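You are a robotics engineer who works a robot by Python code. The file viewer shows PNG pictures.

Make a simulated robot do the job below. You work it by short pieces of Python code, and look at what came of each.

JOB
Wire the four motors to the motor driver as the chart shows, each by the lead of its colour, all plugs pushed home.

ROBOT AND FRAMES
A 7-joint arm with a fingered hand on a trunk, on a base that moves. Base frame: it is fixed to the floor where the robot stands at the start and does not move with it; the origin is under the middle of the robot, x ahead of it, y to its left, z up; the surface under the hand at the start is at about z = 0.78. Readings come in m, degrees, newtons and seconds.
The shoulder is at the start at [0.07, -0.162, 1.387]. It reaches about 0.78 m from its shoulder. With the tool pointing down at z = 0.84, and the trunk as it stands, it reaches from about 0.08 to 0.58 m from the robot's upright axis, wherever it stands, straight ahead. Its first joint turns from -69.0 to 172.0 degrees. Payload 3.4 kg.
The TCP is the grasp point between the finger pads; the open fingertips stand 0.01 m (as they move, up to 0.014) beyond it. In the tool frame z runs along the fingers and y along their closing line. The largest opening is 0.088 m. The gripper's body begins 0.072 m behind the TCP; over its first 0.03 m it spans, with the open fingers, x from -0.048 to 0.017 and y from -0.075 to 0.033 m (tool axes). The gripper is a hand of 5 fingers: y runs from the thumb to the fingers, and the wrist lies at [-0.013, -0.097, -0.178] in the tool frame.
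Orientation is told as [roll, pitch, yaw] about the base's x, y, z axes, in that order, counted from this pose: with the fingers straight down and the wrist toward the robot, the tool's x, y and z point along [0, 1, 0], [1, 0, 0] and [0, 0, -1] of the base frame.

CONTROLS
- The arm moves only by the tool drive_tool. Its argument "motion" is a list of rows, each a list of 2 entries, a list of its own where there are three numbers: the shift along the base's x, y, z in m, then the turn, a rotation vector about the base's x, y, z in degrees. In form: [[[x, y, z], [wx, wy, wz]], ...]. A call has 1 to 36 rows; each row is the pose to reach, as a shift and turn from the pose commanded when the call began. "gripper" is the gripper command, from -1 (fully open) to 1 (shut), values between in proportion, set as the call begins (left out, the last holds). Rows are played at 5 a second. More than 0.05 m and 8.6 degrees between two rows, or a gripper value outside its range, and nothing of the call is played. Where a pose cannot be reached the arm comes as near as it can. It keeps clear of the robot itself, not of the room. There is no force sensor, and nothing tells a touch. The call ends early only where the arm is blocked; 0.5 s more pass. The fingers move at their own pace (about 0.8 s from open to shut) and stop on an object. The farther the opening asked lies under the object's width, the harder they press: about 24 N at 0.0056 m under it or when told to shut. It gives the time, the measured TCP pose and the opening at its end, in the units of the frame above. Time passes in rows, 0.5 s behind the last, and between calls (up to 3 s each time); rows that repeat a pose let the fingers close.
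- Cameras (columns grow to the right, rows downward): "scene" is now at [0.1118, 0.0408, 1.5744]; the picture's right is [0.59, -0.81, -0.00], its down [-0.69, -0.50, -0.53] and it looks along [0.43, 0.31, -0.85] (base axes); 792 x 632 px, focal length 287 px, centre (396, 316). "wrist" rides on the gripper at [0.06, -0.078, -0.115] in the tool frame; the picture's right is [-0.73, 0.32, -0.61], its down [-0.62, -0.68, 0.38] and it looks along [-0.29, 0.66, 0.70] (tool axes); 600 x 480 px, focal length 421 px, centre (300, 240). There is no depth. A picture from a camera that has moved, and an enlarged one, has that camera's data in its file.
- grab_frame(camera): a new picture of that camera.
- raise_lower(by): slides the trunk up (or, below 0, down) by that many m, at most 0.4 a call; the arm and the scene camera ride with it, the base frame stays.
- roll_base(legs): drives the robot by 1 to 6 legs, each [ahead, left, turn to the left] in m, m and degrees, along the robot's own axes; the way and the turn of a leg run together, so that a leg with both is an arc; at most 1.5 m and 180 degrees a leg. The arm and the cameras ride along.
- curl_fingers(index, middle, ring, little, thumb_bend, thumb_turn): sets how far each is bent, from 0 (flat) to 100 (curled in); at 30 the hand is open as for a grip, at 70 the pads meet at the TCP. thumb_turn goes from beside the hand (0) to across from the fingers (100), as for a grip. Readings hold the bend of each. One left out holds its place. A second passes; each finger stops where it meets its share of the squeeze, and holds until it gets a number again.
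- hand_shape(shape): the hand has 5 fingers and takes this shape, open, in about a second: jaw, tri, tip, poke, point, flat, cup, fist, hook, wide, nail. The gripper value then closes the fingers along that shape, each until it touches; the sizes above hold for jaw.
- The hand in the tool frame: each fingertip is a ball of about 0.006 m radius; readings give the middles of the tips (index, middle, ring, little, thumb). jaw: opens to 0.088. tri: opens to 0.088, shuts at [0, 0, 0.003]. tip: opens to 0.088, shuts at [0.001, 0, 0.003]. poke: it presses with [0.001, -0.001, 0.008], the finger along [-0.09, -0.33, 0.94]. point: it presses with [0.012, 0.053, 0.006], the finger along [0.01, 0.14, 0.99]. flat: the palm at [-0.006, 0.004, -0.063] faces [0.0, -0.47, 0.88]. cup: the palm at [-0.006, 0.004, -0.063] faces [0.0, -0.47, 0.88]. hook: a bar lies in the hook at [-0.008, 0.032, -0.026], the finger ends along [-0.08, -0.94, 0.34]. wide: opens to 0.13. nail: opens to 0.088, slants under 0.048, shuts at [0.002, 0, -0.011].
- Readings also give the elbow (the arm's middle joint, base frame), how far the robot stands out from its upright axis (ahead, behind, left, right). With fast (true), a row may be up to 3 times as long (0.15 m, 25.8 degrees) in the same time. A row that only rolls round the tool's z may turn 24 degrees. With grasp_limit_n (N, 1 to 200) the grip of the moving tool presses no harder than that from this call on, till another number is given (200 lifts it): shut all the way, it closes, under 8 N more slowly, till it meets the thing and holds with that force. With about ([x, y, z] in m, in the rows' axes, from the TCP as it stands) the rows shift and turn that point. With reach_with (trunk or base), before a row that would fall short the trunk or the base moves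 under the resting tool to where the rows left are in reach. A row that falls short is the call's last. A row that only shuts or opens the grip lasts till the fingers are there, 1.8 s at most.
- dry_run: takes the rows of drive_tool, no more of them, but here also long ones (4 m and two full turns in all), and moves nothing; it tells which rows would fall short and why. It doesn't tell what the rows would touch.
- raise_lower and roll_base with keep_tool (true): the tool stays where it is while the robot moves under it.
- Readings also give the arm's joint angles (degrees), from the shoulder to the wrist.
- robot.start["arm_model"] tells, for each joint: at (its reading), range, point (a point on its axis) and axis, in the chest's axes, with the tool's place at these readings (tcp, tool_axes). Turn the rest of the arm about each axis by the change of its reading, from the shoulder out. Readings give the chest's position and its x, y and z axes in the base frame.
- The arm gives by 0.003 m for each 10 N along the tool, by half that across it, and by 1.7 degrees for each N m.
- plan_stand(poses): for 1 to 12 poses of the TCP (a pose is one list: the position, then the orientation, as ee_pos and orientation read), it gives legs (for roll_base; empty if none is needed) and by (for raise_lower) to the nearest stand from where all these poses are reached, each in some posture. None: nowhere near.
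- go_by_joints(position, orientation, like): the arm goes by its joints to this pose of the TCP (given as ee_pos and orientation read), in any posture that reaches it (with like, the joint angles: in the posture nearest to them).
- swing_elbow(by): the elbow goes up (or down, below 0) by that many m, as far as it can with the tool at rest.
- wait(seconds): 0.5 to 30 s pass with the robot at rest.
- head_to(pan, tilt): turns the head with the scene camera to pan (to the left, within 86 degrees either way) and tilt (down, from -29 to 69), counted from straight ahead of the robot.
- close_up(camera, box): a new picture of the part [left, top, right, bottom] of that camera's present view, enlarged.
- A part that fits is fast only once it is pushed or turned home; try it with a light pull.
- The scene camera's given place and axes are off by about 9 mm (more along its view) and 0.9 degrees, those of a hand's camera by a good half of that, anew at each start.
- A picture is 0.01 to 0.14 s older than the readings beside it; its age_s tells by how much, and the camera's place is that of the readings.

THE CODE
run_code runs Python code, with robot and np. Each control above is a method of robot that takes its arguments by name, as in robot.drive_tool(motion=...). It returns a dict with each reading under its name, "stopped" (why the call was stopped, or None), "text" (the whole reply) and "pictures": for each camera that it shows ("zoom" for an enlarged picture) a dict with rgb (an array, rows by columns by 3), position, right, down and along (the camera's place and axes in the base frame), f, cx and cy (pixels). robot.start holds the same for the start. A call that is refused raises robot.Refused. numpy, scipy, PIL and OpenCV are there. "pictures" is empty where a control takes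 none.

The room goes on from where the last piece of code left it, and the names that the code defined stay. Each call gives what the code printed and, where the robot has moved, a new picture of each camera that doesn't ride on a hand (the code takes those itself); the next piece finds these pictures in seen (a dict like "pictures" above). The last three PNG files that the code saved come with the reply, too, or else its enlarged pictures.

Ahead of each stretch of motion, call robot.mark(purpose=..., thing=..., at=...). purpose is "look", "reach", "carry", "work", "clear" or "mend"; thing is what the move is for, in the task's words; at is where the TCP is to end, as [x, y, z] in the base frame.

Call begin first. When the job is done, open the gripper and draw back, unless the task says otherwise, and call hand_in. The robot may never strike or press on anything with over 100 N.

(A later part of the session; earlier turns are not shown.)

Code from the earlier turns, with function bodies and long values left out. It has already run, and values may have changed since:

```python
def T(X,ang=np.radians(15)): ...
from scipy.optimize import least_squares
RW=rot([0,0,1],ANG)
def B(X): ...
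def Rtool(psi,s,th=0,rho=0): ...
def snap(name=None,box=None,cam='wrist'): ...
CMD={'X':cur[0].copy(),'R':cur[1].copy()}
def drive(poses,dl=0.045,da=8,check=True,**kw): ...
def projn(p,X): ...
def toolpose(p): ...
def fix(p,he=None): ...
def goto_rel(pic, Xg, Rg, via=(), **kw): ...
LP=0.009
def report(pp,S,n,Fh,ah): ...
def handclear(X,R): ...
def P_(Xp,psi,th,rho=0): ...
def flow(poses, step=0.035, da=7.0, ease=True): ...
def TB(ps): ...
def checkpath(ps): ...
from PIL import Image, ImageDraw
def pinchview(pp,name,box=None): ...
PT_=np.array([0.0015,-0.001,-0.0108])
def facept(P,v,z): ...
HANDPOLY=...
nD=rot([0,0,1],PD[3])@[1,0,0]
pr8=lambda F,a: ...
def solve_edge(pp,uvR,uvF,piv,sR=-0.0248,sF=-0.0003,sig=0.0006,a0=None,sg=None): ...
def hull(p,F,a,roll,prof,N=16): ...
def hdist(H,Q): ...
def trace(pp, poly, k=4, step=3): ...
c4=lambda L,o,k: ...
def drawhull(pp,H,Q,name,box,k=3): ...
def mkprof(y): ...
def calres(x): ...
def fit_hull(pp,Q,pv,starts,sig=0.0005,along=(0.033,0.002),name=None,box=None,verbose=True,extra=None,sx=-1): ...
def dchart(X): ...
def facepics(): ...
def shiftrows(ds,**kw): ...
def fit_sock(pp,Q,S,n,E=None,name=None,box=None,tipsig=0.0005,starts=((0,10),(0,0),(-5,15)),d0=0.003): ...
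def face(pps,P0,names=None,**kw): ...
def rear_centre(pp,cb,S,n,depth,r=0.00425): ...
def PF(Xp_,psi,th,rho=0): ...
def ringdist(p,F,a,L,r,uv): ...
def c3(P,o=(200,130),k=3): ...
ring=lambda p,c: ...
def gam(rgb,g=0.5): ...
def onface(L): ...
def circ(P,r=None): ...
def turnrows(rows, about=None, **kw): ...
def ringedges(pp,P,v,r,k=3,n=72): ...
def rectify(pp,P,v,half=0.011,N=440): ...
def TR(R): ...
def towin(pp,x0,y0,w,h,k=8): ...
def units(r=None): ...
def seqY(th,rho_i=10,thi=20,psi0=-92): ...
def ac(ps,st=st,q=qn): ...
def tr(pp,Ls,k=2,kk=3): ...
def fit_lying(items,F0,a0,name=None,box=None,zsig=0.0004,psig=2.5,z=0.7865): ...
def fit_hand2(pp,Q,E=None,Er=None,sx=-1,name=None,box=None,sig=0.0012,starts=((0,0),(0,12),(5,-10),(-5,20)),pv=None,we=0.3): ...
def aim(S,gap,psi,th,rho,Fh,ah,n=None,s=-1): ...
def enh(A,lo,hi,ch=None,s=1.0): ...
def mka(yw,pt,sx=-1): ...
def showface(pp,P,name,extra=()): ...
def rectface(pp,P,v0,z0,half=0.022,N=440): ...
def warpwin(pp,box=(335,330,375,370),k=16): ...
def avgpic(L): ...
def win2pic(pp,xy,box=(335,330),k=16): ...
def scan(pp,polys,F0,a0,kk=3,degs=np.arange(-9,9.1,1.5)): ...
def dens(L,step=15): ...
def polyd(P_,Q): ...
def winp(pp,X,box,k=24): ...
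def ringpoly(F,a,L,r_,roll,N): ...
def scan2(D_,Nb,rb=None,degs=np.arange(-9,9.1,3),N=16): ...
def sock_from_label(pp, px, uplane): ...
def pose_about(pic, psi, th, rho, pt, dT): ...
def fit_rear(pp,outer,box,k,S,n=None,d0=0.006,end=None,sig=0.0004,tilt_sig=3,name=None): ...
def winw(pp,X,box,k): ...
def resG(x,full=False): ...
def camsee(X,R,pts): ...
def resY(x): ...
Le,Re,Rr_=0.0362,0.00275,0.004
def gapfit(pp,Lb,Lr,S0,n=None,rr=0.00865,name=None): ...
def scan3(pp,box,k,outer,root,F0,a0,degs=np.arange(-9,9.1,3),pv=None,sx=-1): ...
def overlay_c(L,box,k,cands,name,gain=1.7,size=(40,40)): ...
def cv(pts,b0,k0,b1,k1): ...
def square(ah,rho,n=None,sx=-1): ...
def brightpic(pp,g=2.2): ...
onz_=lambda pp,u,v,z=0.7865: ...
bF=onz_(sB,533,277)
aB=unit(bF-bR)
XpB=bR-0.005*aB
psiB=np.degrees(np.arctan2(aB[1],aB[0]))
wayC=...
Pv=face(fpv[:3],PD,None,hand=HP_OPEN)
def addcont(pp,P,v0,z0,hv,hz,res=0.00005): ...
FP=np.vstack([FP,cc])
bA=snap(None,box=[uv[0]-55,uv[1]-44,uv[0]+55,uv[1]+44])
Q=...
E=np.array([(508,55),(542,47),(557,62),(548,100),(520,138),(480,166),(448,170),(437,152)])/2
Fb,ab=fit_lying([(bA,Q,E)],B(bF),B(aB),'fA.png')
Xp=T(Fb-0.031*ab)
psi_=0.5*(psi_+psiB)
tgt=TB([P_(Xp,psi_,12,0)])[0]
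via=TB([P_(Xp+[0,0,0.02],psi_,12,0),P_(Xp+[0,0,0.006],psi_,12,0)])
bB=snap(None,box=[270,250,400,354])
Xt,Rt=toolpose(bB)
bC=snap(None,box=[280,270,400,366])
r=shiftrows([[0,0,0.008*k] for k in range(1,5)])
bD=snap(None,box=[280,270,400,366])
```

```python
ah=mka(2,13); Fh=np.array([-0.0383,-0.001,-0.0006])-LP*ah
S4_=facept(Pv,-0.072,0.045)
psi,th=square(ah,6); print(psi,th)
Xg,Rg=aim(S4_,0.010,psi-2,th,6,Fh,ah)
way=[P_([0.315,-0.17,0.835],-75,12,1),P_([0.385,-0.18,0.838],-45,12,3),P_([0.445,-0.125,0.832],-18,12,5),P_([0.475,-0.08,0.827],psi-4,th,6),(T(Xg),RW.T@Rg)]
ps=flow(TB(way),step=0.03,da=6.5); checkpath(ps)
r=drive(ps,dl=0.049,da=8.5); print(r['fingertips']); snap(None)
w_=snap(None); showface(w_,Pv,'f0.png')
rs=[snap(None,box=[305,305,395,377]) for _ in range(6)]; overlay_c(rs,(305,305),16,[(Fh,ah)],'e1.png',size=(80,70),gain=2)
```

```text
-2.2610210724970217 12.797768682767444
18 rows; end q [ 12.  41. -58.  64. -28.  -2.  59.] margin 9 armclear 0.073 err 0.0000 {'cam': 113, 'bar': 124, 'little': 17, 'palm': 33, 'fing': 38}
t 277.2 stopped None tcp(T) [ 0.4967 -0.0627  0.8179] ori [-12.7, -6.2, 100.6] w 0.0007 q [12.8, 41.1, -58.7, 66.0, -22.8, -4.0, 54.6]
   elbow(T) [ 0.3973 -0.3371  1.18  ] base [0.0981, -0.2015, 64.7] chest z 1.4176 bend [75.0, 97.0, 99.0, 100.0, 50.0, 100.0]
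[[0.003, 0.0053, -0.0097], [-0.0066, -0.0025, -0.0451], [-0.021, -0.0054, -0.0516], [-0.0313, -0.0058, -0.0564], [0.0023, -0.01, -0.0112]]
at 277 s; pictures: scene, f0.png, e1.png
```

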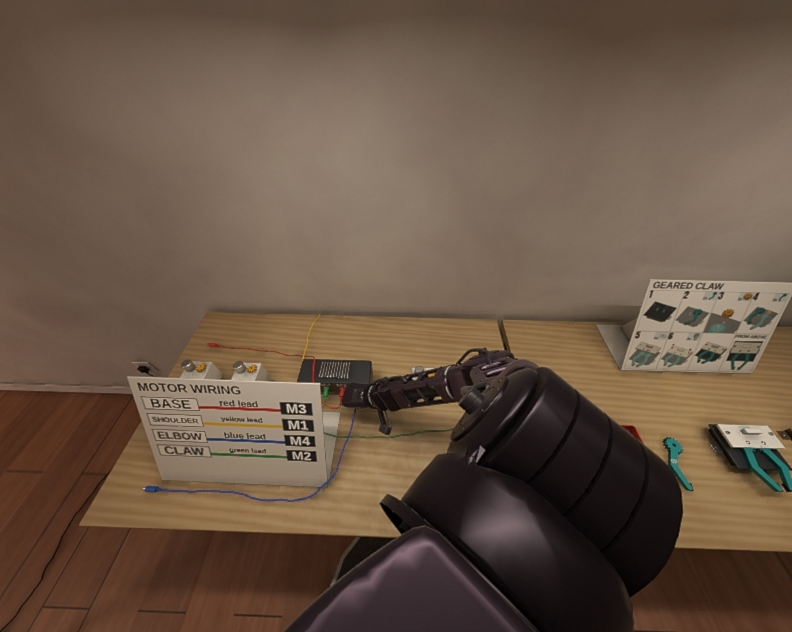

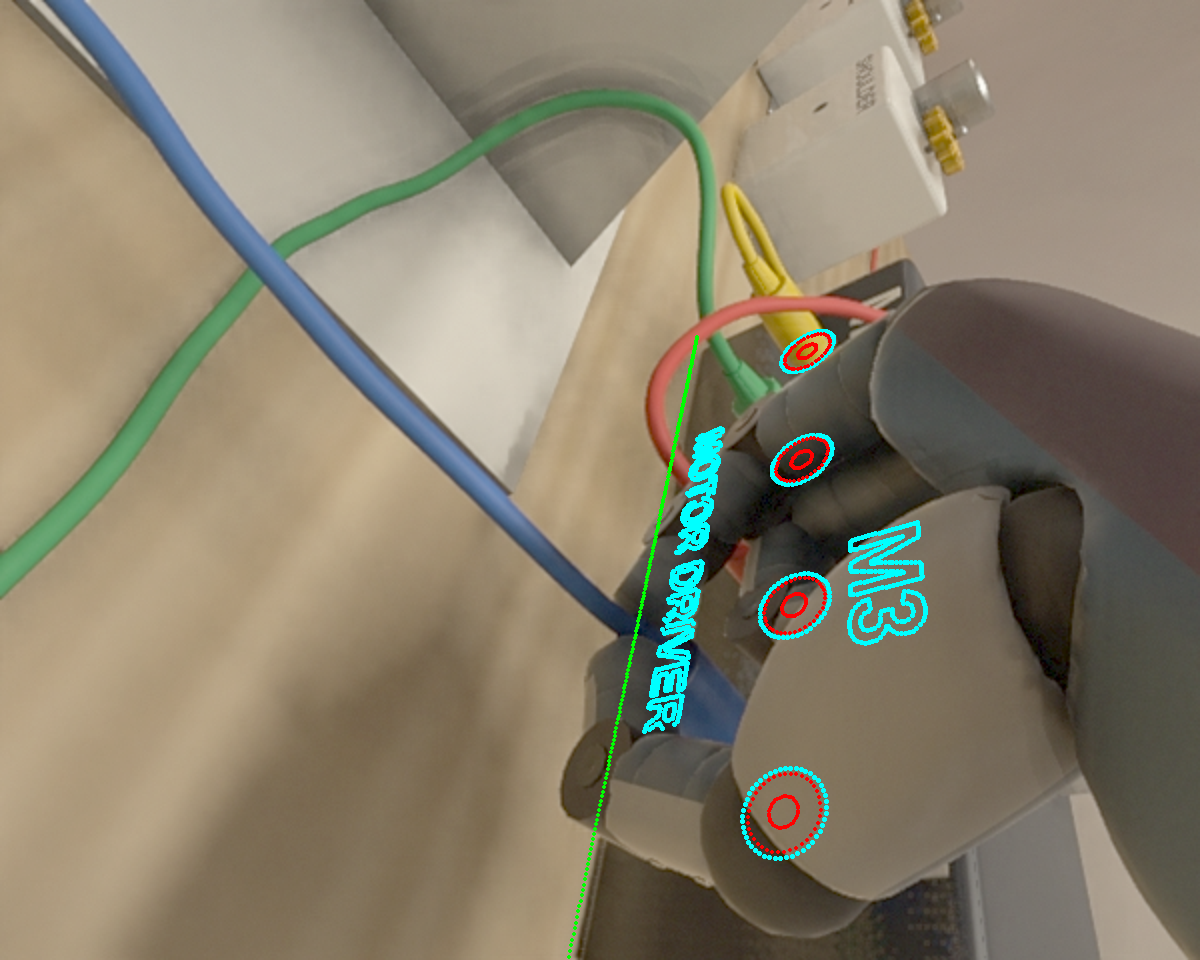

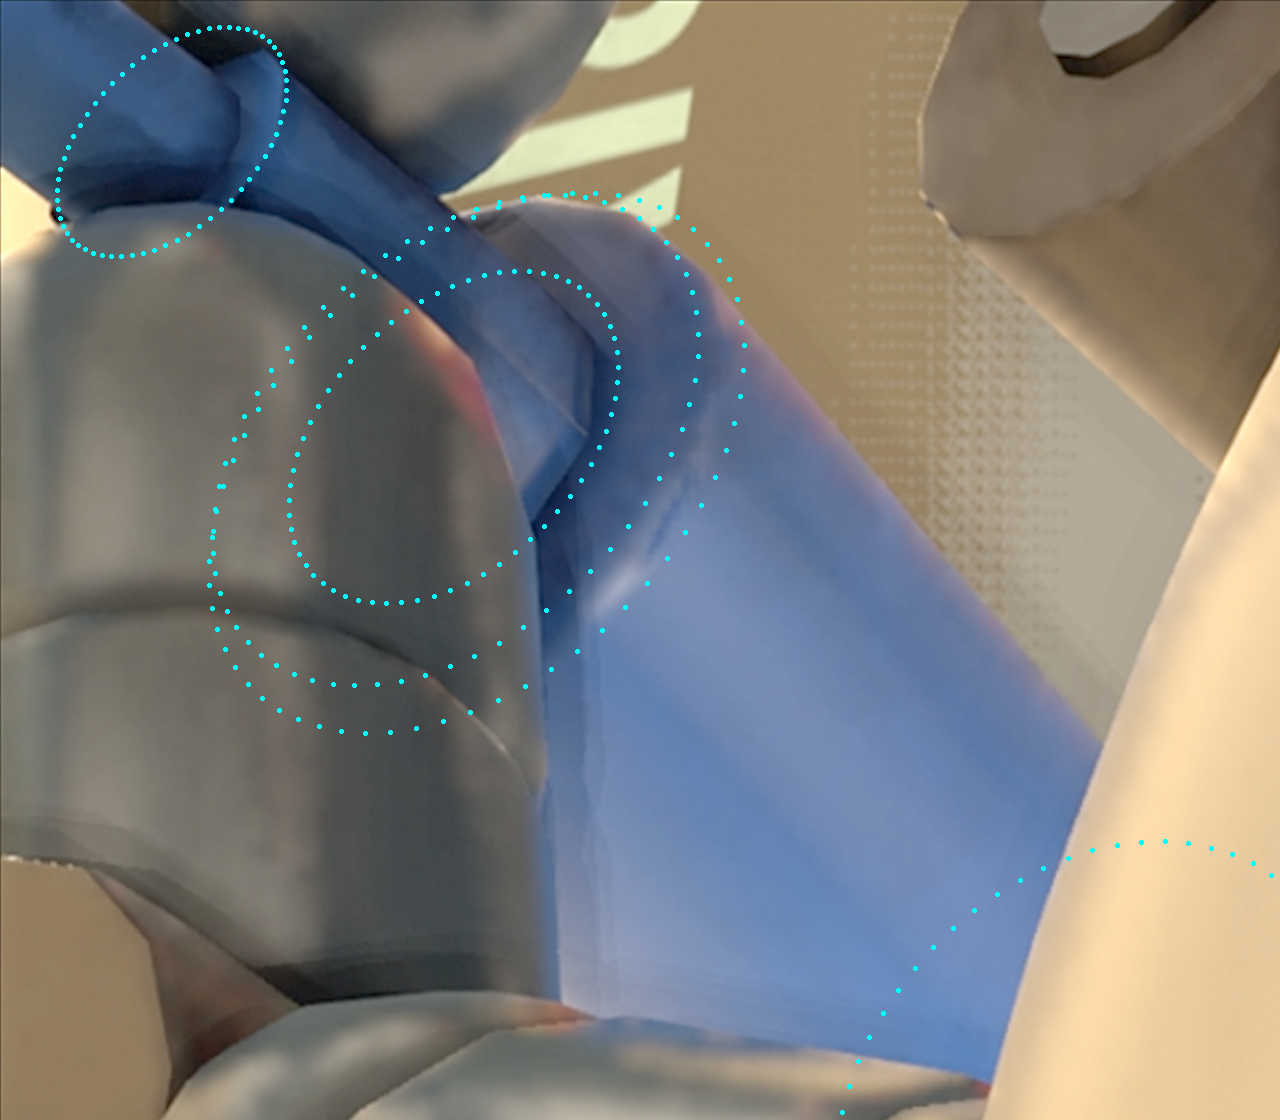

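```python
fp_=[brightpic(avgpic([snap(None,box=b_) for _ in range(3)]),1.8) for b_ in ([320,275,395,335],[380,115,480,195],[270,400,370,480])]
for k,f_ in enumerate(fp_[:2]): showface(f_,Pv,'f%d.png'%k)
try:
    Pn=face(fp_,Pv,None,hand=HANDPOLY); print(T(facept(Pn,-0.072,0.045)))
except Exception as e: print(e)
R_=scan3(rs[0],(305,305),16,[(470,211),(540,197),(628,212),(708,280),(1100,738)],[(594,345),(590,432),(535,520)],Fh,ah,degs=np.arange(-6,6.1,2))
Ee=np.array([(215,68),(262,50),(280,70),(280,125),(245,180),(55,205),(52,218)],float)
for c_,F,a in R_: print(np.degrees(np.arcsin(a[1:])).round(1),(polyd(winp(rs[0],ringpoly(F,a,Le,Re,0,48),np.array((305,305)),16),Ee)).round())
overlay_c(rs,(318,310),32,[],'e1.png',size=(38,36),gain=2.2)
```

```text
face [0.5431 0.0017 0.7804] 14.62 n [50, 0, 0] med 0.44 sd mm [0.61 0.97 0.67]
[ 0.5426 -0.0703  0.8254]
 -6.0 cost 21.2 yaw/pitch [ 0.4 13.1] rb 4.22 tip [-37.4  -2.8  -0.9] off [ 0.  -0.7  0.2] along 32.1
 -4.0 cost 14.5 yaw/pitch [ 1.8 14.5] rb 4.01 tip [-37.5  -1.6   0.3] off [ 0.1 -0.6  0.3] along 32.6
 -2.0 cost 10.3 yaw/pitch [ 3.2 16. ] rb 3.83 tip [-37.7  -0.4   1.6] off [ 0.1 -0.4  0.5] along 33.1
  0.0 cost 8.7 yaw/pitch [ 4.6 17.4] rb 3.66 tip [-37.9   0.8   3. ] off [ 0.2 -0.2  0.7] along 33.8
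  2.0 cost 9.6 yaw/pitch [ 5.9 18.8] rb 3.51 tip [-38.    2.1   4.4] off [ 0.3 -0.   0.8] along 34.5
  4.0 cost 17.1 yaw/pitch [ 7.3 20.2] rb 3.36 tip [-38.4   3.7   6.2] off [0.5 0.4 1.2] along 35.7
  6.0 cost 27.9 yaw/pitch [ 8.7 21.6] rb 3.22 tip [-38.8   5.4   8. ] off [0.8 0.8 1.6] along 37.0
[ 0.4 13.1] [ 43.  -7. -22. -32. -29.  25.  14.]
[ 1.8 14.5] [ 40.  -2. -11. -14.  -8.  17.  11.]
[ 3.2 16. ] [28. -3. -3.  4. 14.  6.  2.]
[ 4.6 17.4] [ 15.  -8.  -1.  20.  37.  -8. -10.]
[ 5.9 18.8] [  1. -17.  -5.  33.  59. -22. -24.]
[ 7.3 20.2] [-15. -29. -12.  37.  83. -40. -41.]
[ 8.7 21.6] [-32. -42. -23.  31.  84. -59. -59.]
at 277 s; pictures: f0.png, f1.png, e1.png
```

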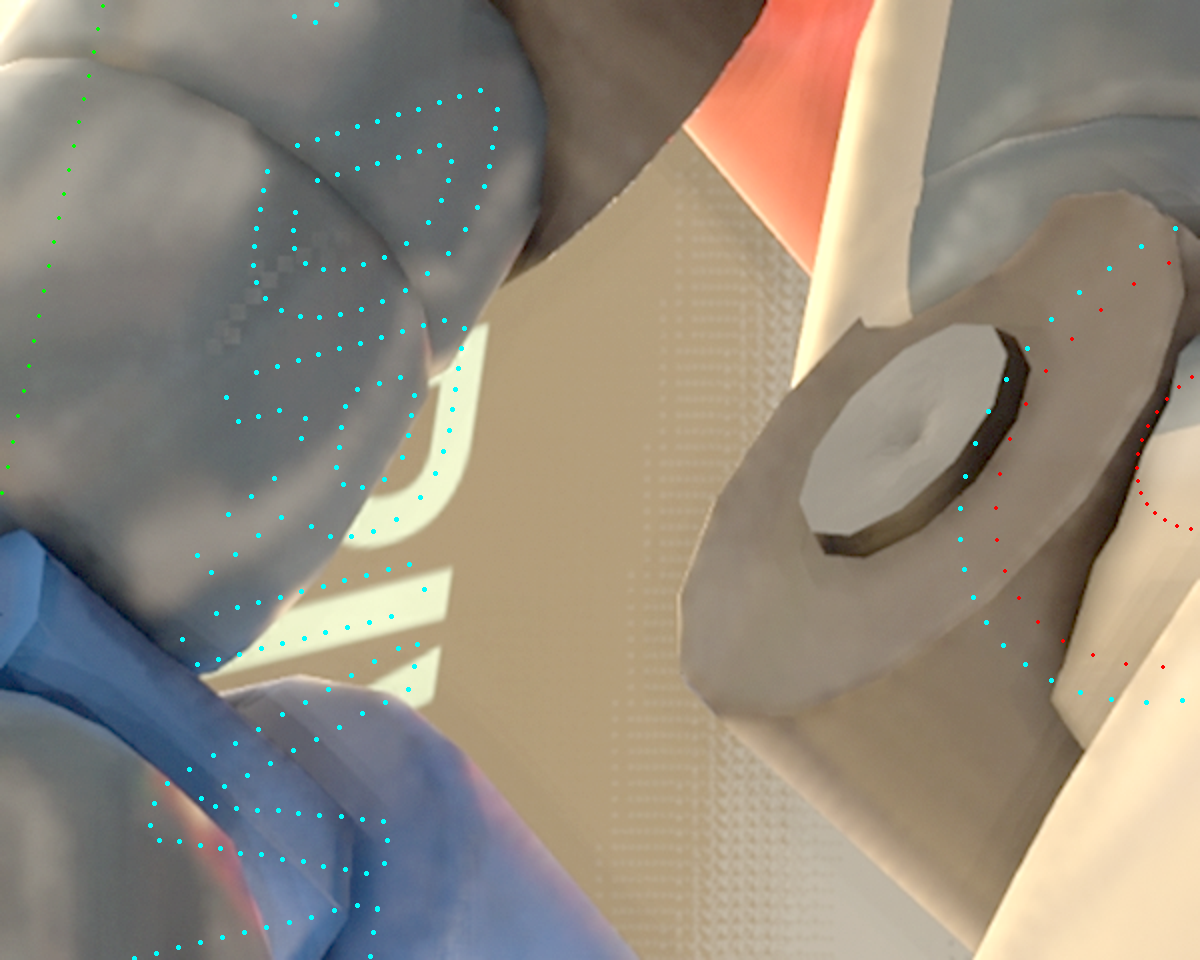

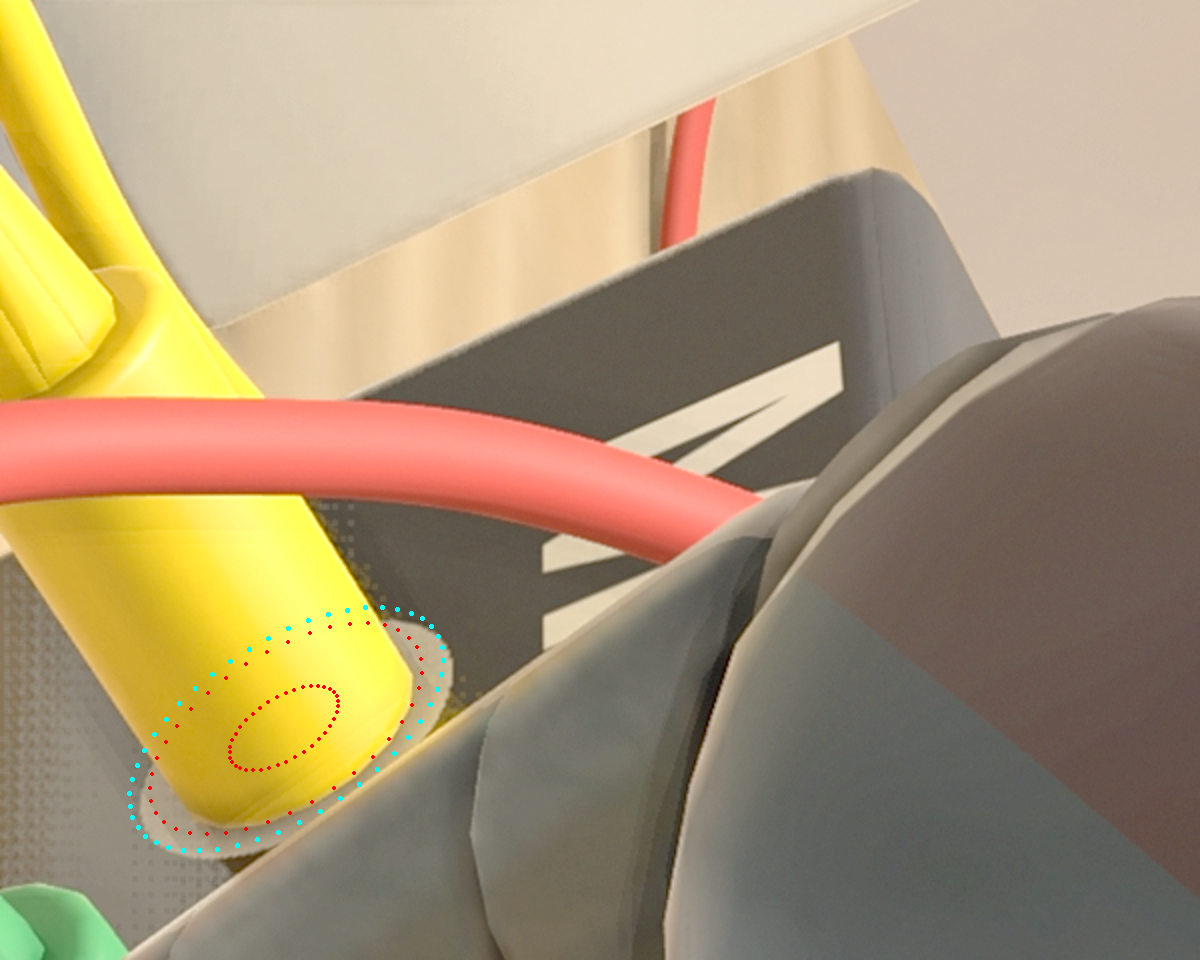

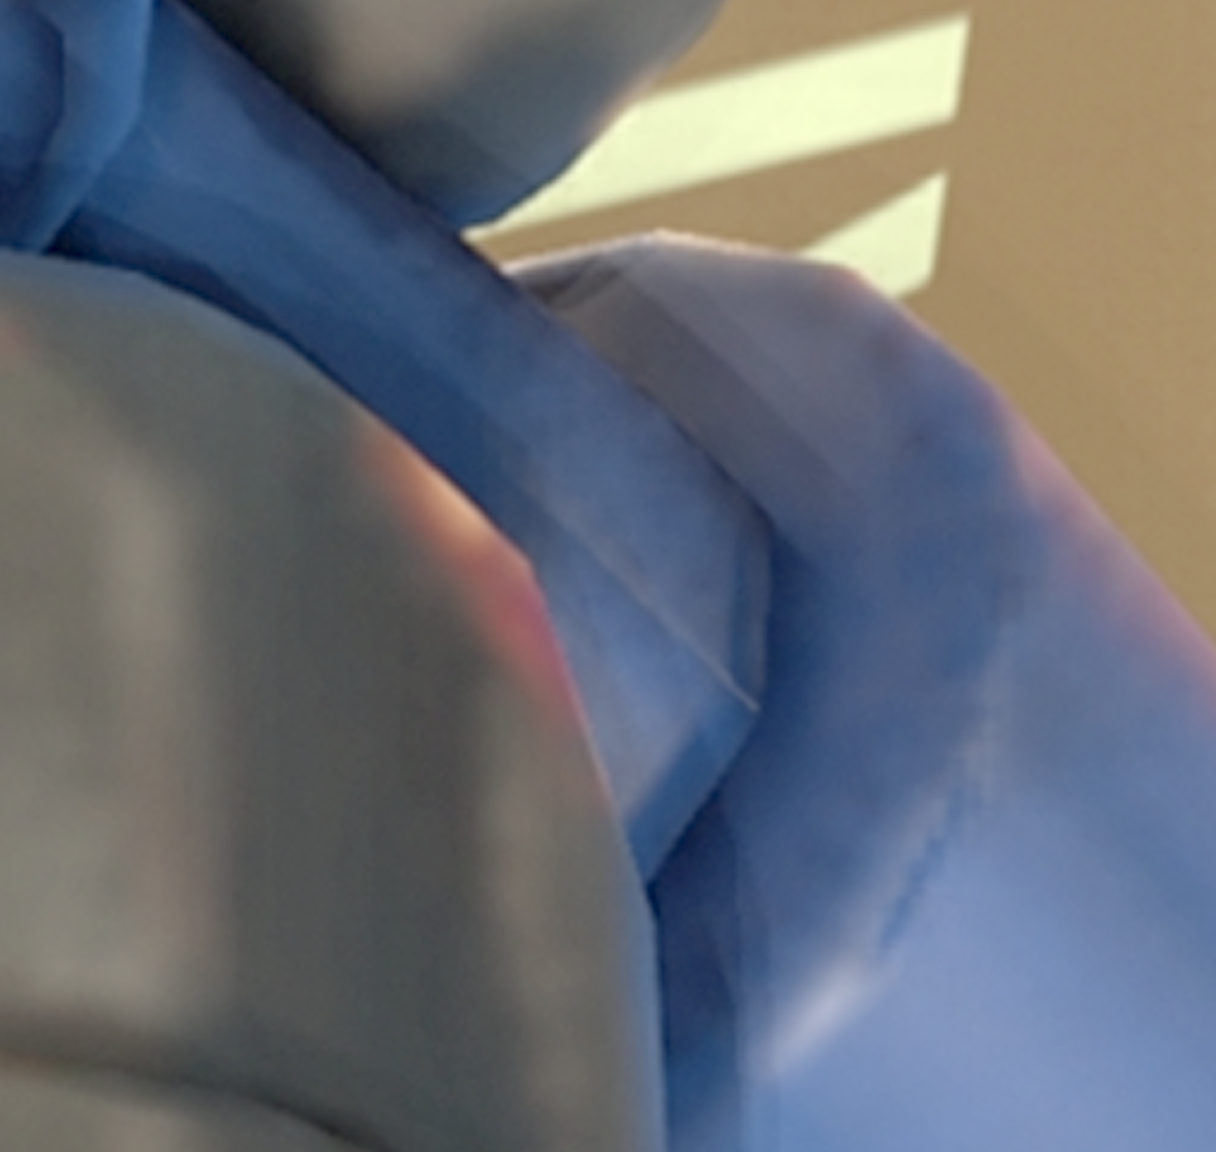

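```python
ah=mka(2.1,14.9); Fh=np.array([-0.0376,-0.0013,0.0006])-LP*ah
Qr1=tr(fp_[1],[[(395,620),(432,629),(451,660),(449,695),(432,728)],[(145,780),(140,810),(158,846),(205,859),(235,855)]],kk=3)
Qt=tr(fp_[0],[[(487,328),(474,430),(462,480),(432,525),(395,544),(352,545)],[(305,601),(448,569)],[(451,573),(446,615)],[(440,620),(235,668)],[(440,652),(434,698)],[(380,683),(436,649)]],kk=3)
def tdist(pp,P,Q):
    p=fix(pp); uv=projn(p,facept(P,FP[:,0],FP[:,1])); t2=projn(p,facept(P,FP[:,0]+1e-4*FP[:,2],FP[:,1]+1e-4*FP[:,3]))-uv; t2/=np.linalg.norm(t2,axis=1)[:,None]
    i=np.linalg.norm(Q[:,None]-uv,axis=-1).argmin(1); return np.cross(t2[i],Q-uv[i])
def rf(x):
    P=np.r_[Pv[:3]+B(x[:3]),Pv[3]+x[3]]; return np.r_[tdist(fp_[1],P,Qr1),tdist(fp_[0],P,Qt),x[3]/0.05]
s=least_squares(rf,[0.0004,-0.0002,0.0005,0],x_scale=[1e-3]*3+[0.1],loss='soft_l1'); print(s.cost,len(s.fun),s.x,np.sqrt(np.diag(np.linalg.inv(s.jac.T@s.jac)))*1e3)
Pn=np.r_[Pv[:3]+B(s.x[:3]),Pv[3]+s.x[3]]; S4n=facept(Pn,-0.072,0.045); print(T(S4n)); report(rs[0],S4n,nD,Fh,ah); print(square(ah,6))
```

```text
33.732290497791816 178 [0.0012 0.0005 0.     0.0758] [ 0.0612  0.0594  0.0437 22.6053]
[ 0.5434 -0.0698  0.8249]
pin tip vs socket mm: along -9.9 left 2.7 up 0.2 | axis yaw -1.9 pitch -1.9
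[-2.3616 14.6894]
at 277 s; pictures: none, as the robot has not moved
```

```python
print(T(CMD['X']))
Xg,Rg=aim(S4n,0.003,-2.4,14.7,6,Fh,ah)
r=goto_rel(rs[0],Xg,Rg,dl=0.004,da=3); snap(None); print(T(CMD['X']))
fp_=[brightpic(avgpic([snap(None,box=b_) for _ in range(3)]),1.8) for b_ in ([310,265,410,345],[370,115,470,195],[270,400,370,480])]
for k,f_ in enumerate(fp_[:2]): showface(f_,Pn,'f%d.png'%k)
rs=[snap(None,box=[305,305,395,377]) for _ in range(6)]; overlay_c(rs,(305,305),16,[(Fh,ah)],'e1.png',size=(80,70),gain=2); report(rs[0],S4n,nD,Fh,ah)
```

```text
[ 0.4951 -0.0655  0.816 ]
t 278.2 stopped None tcp(T) [ 0.5032 -0.0678  0.8165] ori [-14.6, -5.8, 102.9] w 0.0007 q [12.4, 40.8, -57.3, 64.3, -24.7, -2.0, 52.9]
   elbow(T) [ 0.3962 -0.3395  1.1742] base [0.0981, -0.2015, 64.7] chest z 1.4176 bend [75.0, 97.0, 99.0, 100.0, 50.0, 100.0]
[ 0.5022 -0.0695  0.8145]
pin tip vs socket mm: along -3.4 left -0.4 up -0.4 | axis yaw 0.2 pitch -0.1
at 278 s; pictures: scene, f0.png, f1.png, e1.png
```

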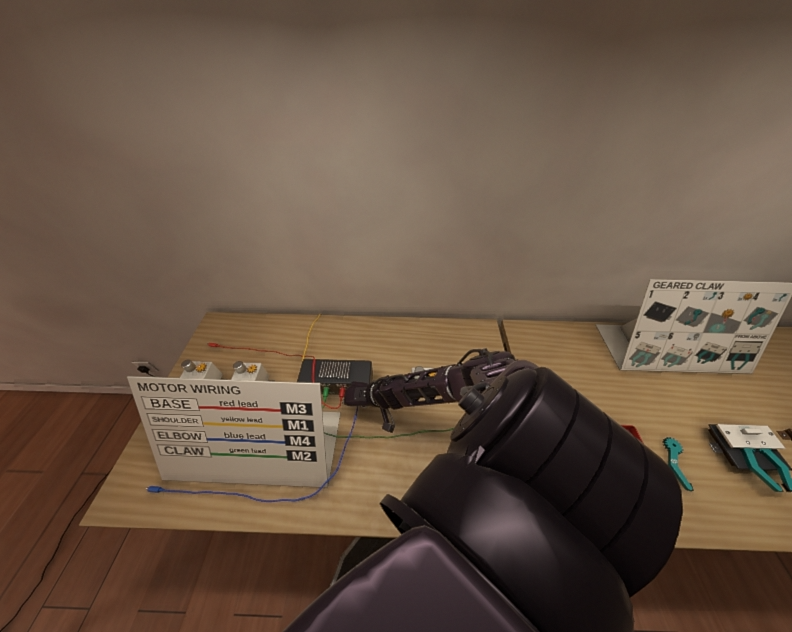

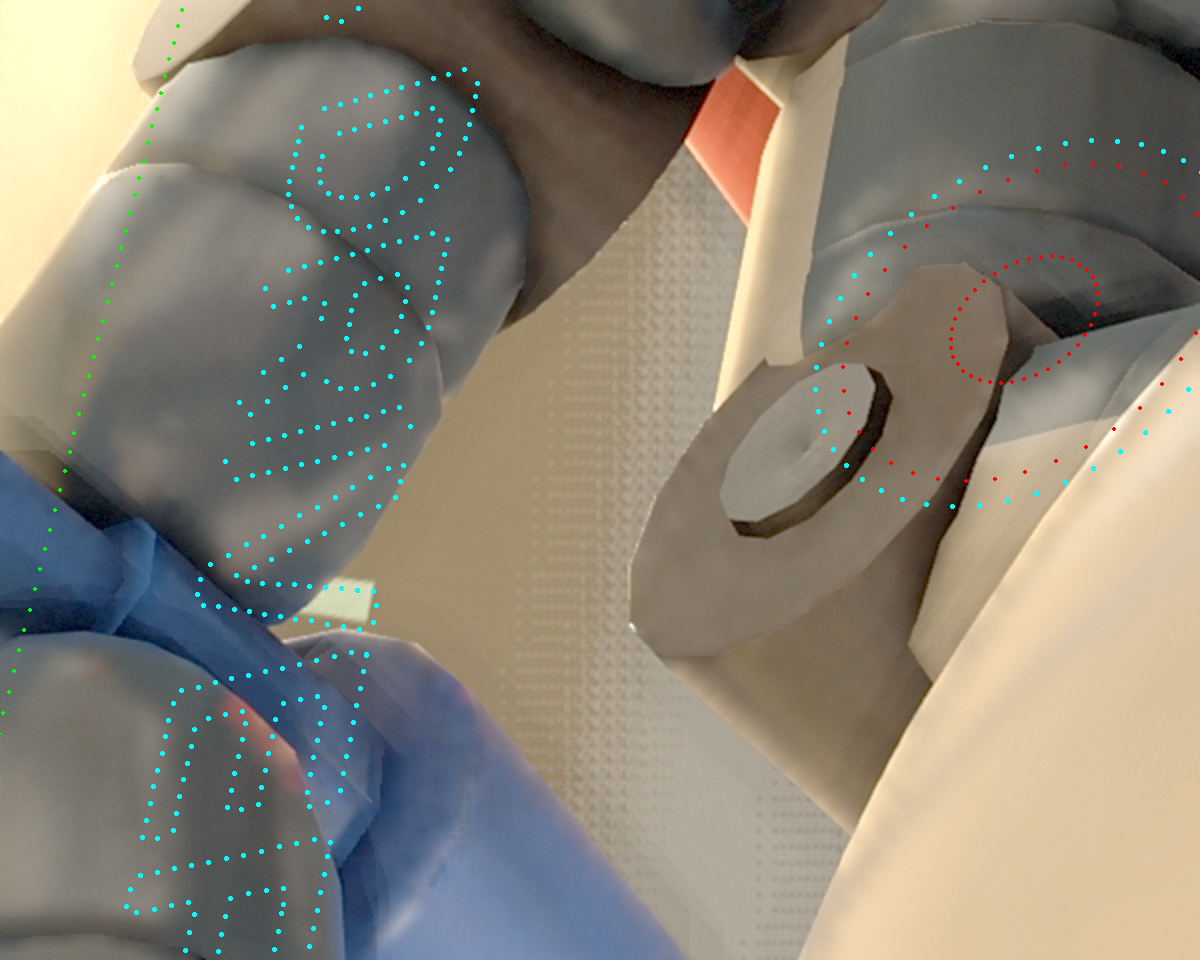

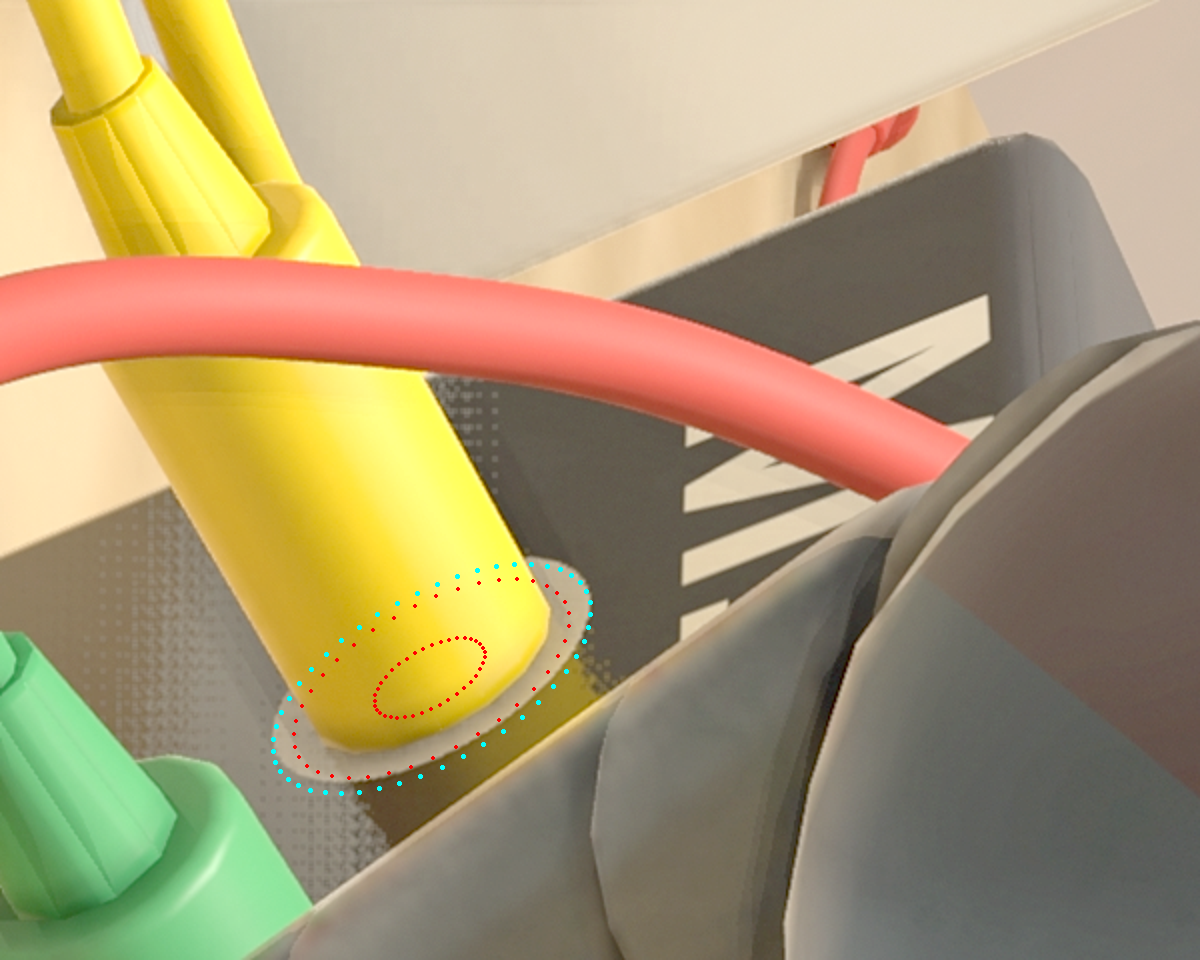

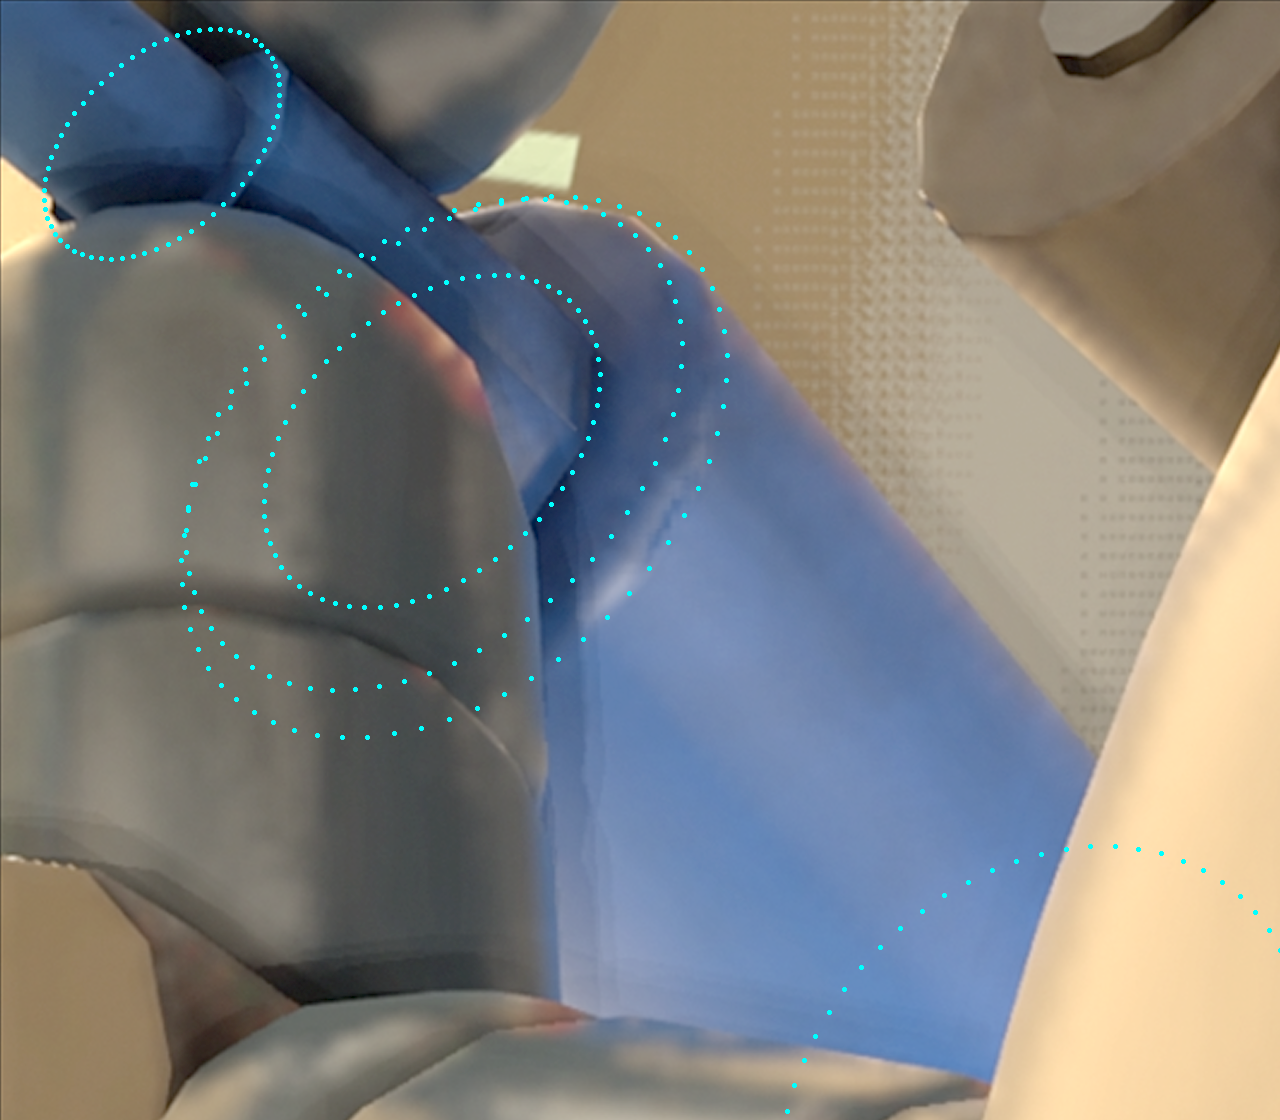

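```python
REF=np.array(robot.grab_frame(camera='scene')['pictures']['scene']['position'])
robot.mark(purpose='work',thing='blue lead plug into driver socket M4',at=[float(v) for v in CMD['X']+B([0.016,0,0])])
r=shiftrows([[0.001,0.0008,0.0006],[0.003,0.0008,0.0006],[0.005,0.0008,0.0006],[0.0072,0.0008,0.0006]]); snap(None); print(units(),r['fingertips'])
fp_=[brightpic(avgpic([snap(None,box=b_) for _ in range(3)]),1.8) for b_ in ([310,265,410,345],[370,105,470,185],[270,400,370,480])]
for k,f_ in enumerate(fp_[:2]): showface(f_,Pn,'f%d.png'%k)
rs=[snap(None,box=[305,305,395,377]) for _ in range(6)]; overlay_c(rs,(305,305),16,[(Fh,ah)],'e1.png',size=(80,70),gain=2); report(rs[0],S4n,nD,Fh,ah)
```

```text
t 279.3 stopped None tcp(T) [ 0.5084 -0.0677  0.8181] ori [-14.6, -5.8, 102.9] w 0.0007 q [13.4, 40.8, -57.8, 62.9, -24.3, -1.0, 53.0]
   elbow(T) [ 0.3985 -0.3369  1.1783] base [0.0981, -0.2015, 64.7] chest z 1.4178 bend [75.0, 97.0, 99.0, 100.0, 50.0, 100.0]
[-1.   0.1  0.1] [[0.003, 0.0053, -0.0097], [-0.0066, -0.0025, -0.0451], [-0.021, -0.0054, -0.0516], [-0.0313, -0.0058, -0.0564], [0.0023, -0.01, -0.0112]]
pin tip vs socket mm: along 1.9 left -0.0 up 1.3 | axis yaw 0.2 pitch -0.1
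at 279 s; pictures: scene, f0.png, f1.png, e1.png
```

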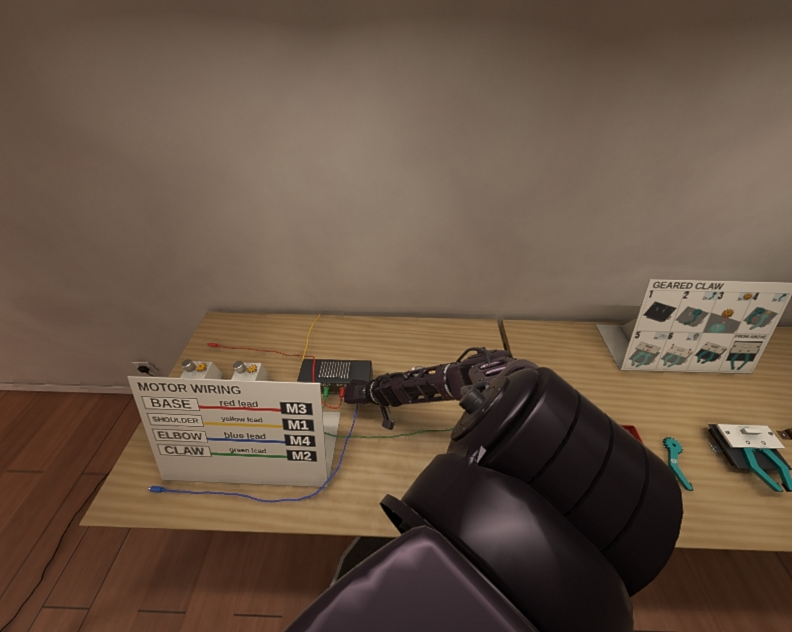

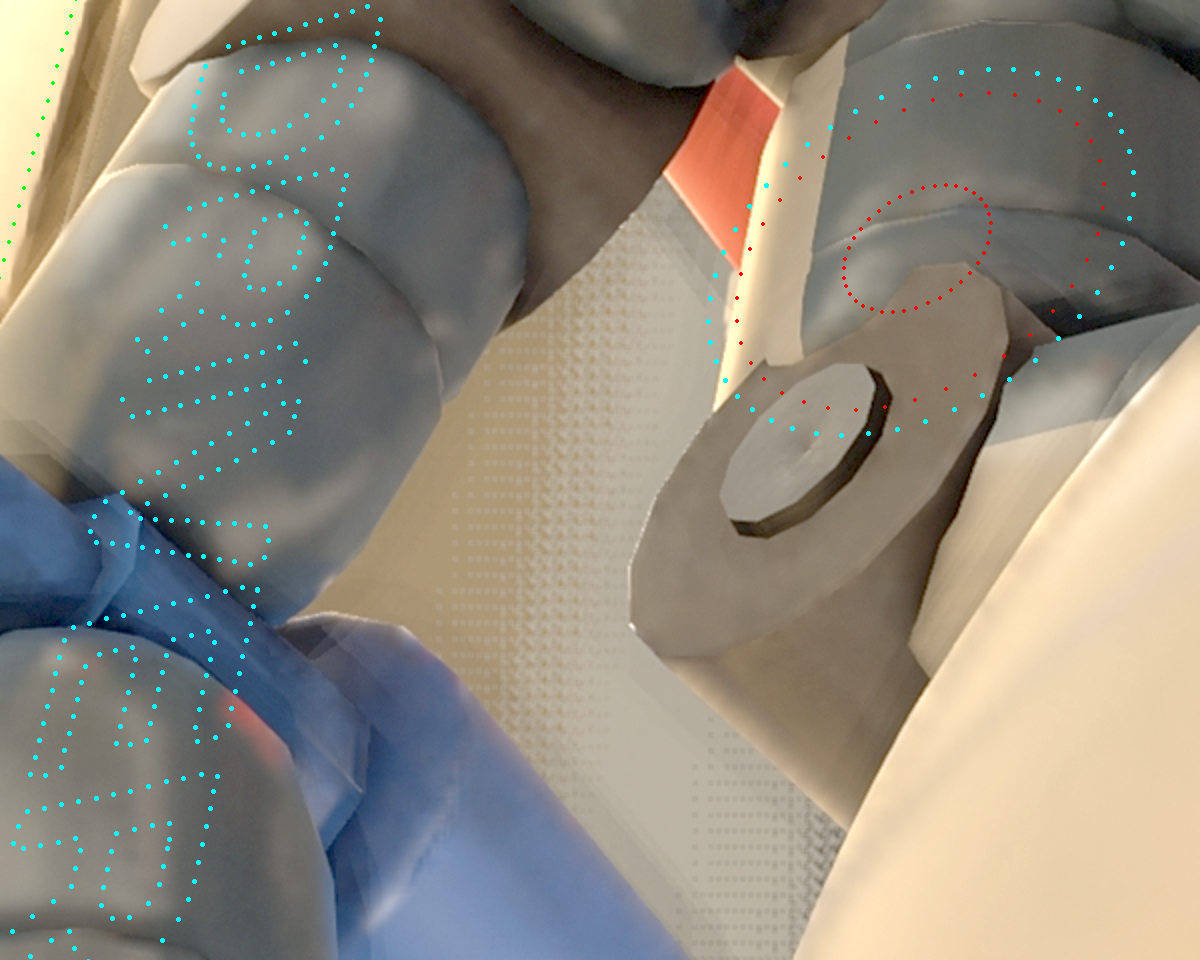

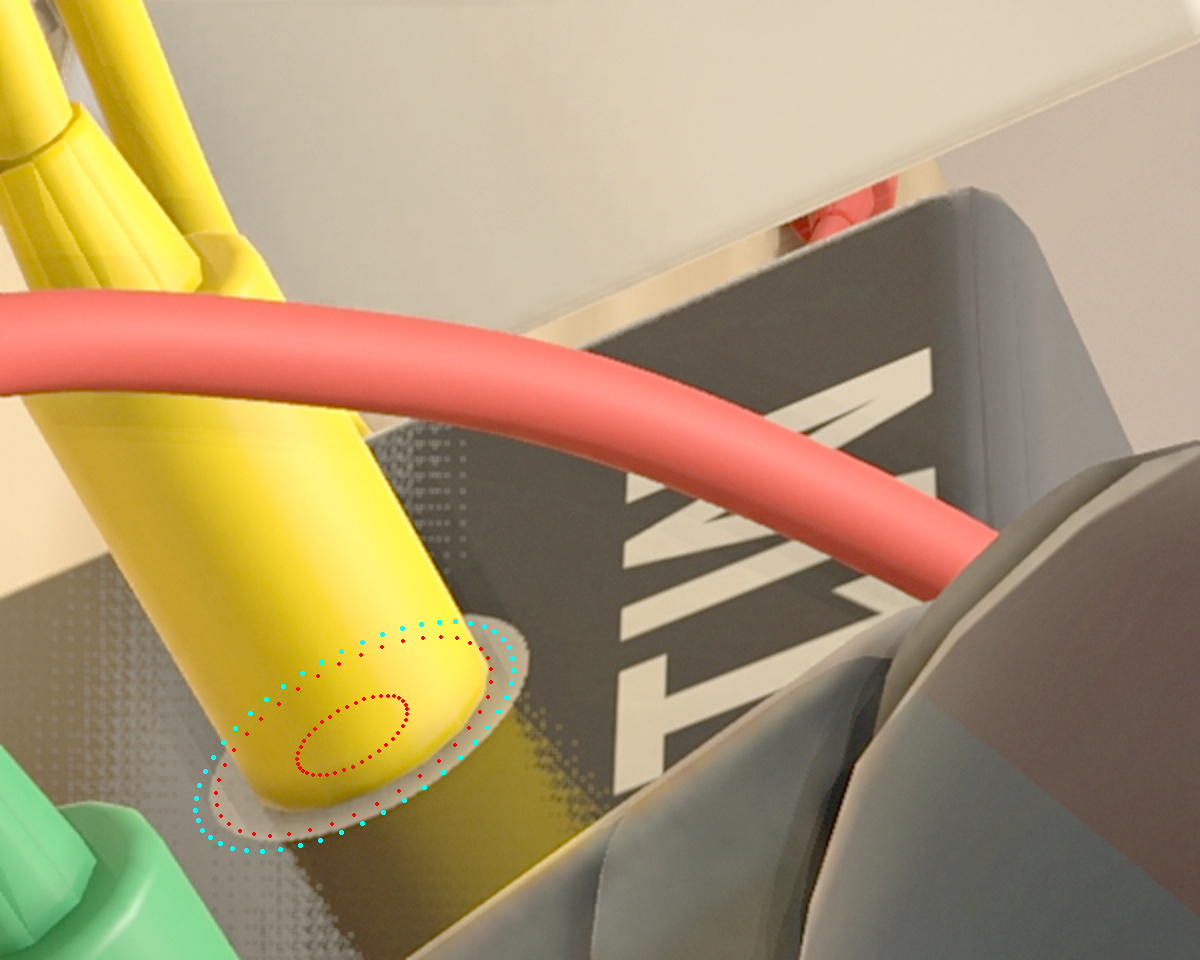

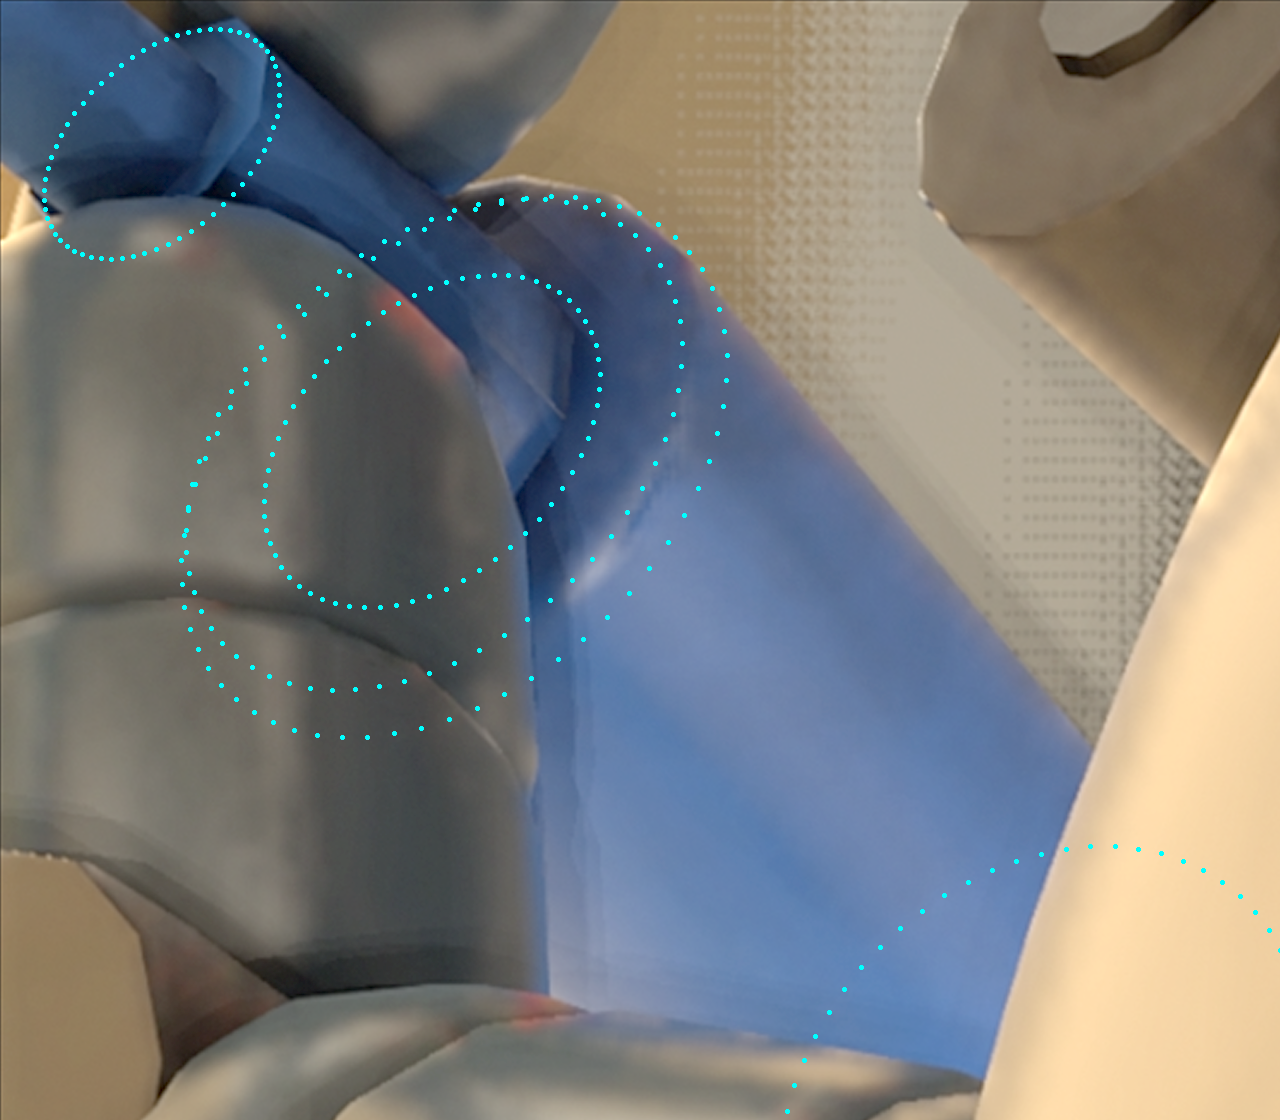

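```python
piv=Fh-0.032*ah+0.0007*ah*0; print(piv)
for psi,th,rho in ((-2.4,28,8),):
    R=Rtool(psi,-1,th,rho); X=T(S4n)+[-0.029,0,0]-R@piv; print(X.round(4),handclear(X,R))
ps=[pose_about(rs[0],-2.4,14.7+13.3*s_,6+2*s_,piv,[du,0,-0.0003*s_]) for s_,du in ((0.25,0.0003),(0.5,0.0006),(0.75,0.0012),(1,0.0025),(1,0.005))]
checkpath(ps)
r=drive(ps,dl=0.049,da=8.5); snap(None); print(units(),r['fingertips'])
rs=[snap(None,box=[295,295,390,371]) for _ in range(4)]; overlay_c(rs,(295,297),16,[],'e1.png',size=(85,74),gain=2)
Xt,Rt=toolpose(rs[0]); print('pivot',T(Xt+Rt@piv),'cmd',T(CMD['X']))
fp_=[brightpic(f_,1.5) for f_ in facepics()]; Pn3=face(fp_,Pn,None,hand=HANDPOLY); S4q=facept(Pn3,-0.072,0.045); print(T(S4q))
w_=snap(None); showface(w_,Pn3,'f0.png')
```

```text
[ 0.002  -0.0028 -0.0099]
[ 0.521  -0.0662  0.8176] {'cam': 86, 'bar': 101, 'little': 5, 'palm': 32, 'fing': 26}
5 rows; end q [ -1.  29. -28.  63. -42.  -1.  39.] margin 52 armclear 0.069 err 0.0000 {'cam': 84, 'bar': 99, 'little': 6, 'palm': 29, 'fing': 31}
t 280.7 stopped None tcp(T) [ 0.5141 -0.0666  0.8179] ori [-28.0, -8.1, 102.8] w 0.0025 q [-0.3, 29.4, -29.5, 63.9, -41.8, -2.2, 39.5]
   elbow(T) [ 0.3315 -0.3445  1.1394] base [0.0981, -0.2015, 64.7] chest z 1.4182 bend [75.0, 97.0, 99.0, 100.0, 50.0, 100.0]
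[-2.1  0.4  0.1] [[0.0029, 0.0055, -0.0111], [-0.0066, -0.0025, -0.0451], [-0.0208, -0.004, -0.0507], [-0.0306, -0.0062, -0.0565], [0.0031, -0.0097, -0.0117]]
pivot [ 0.5077 -0.0698  0.8258] cmd [ 0.5164 -0.0686  0.8163]
face [0.5421 0.0009 0.7815] 14.48 n [114, 0, 65] med 0.41 sd mm [0.11 0.17 0.09]
[ 0.5414 -0.0711  0.8265]
at 281 s; pictures: scene, e1.png, f0.png
```

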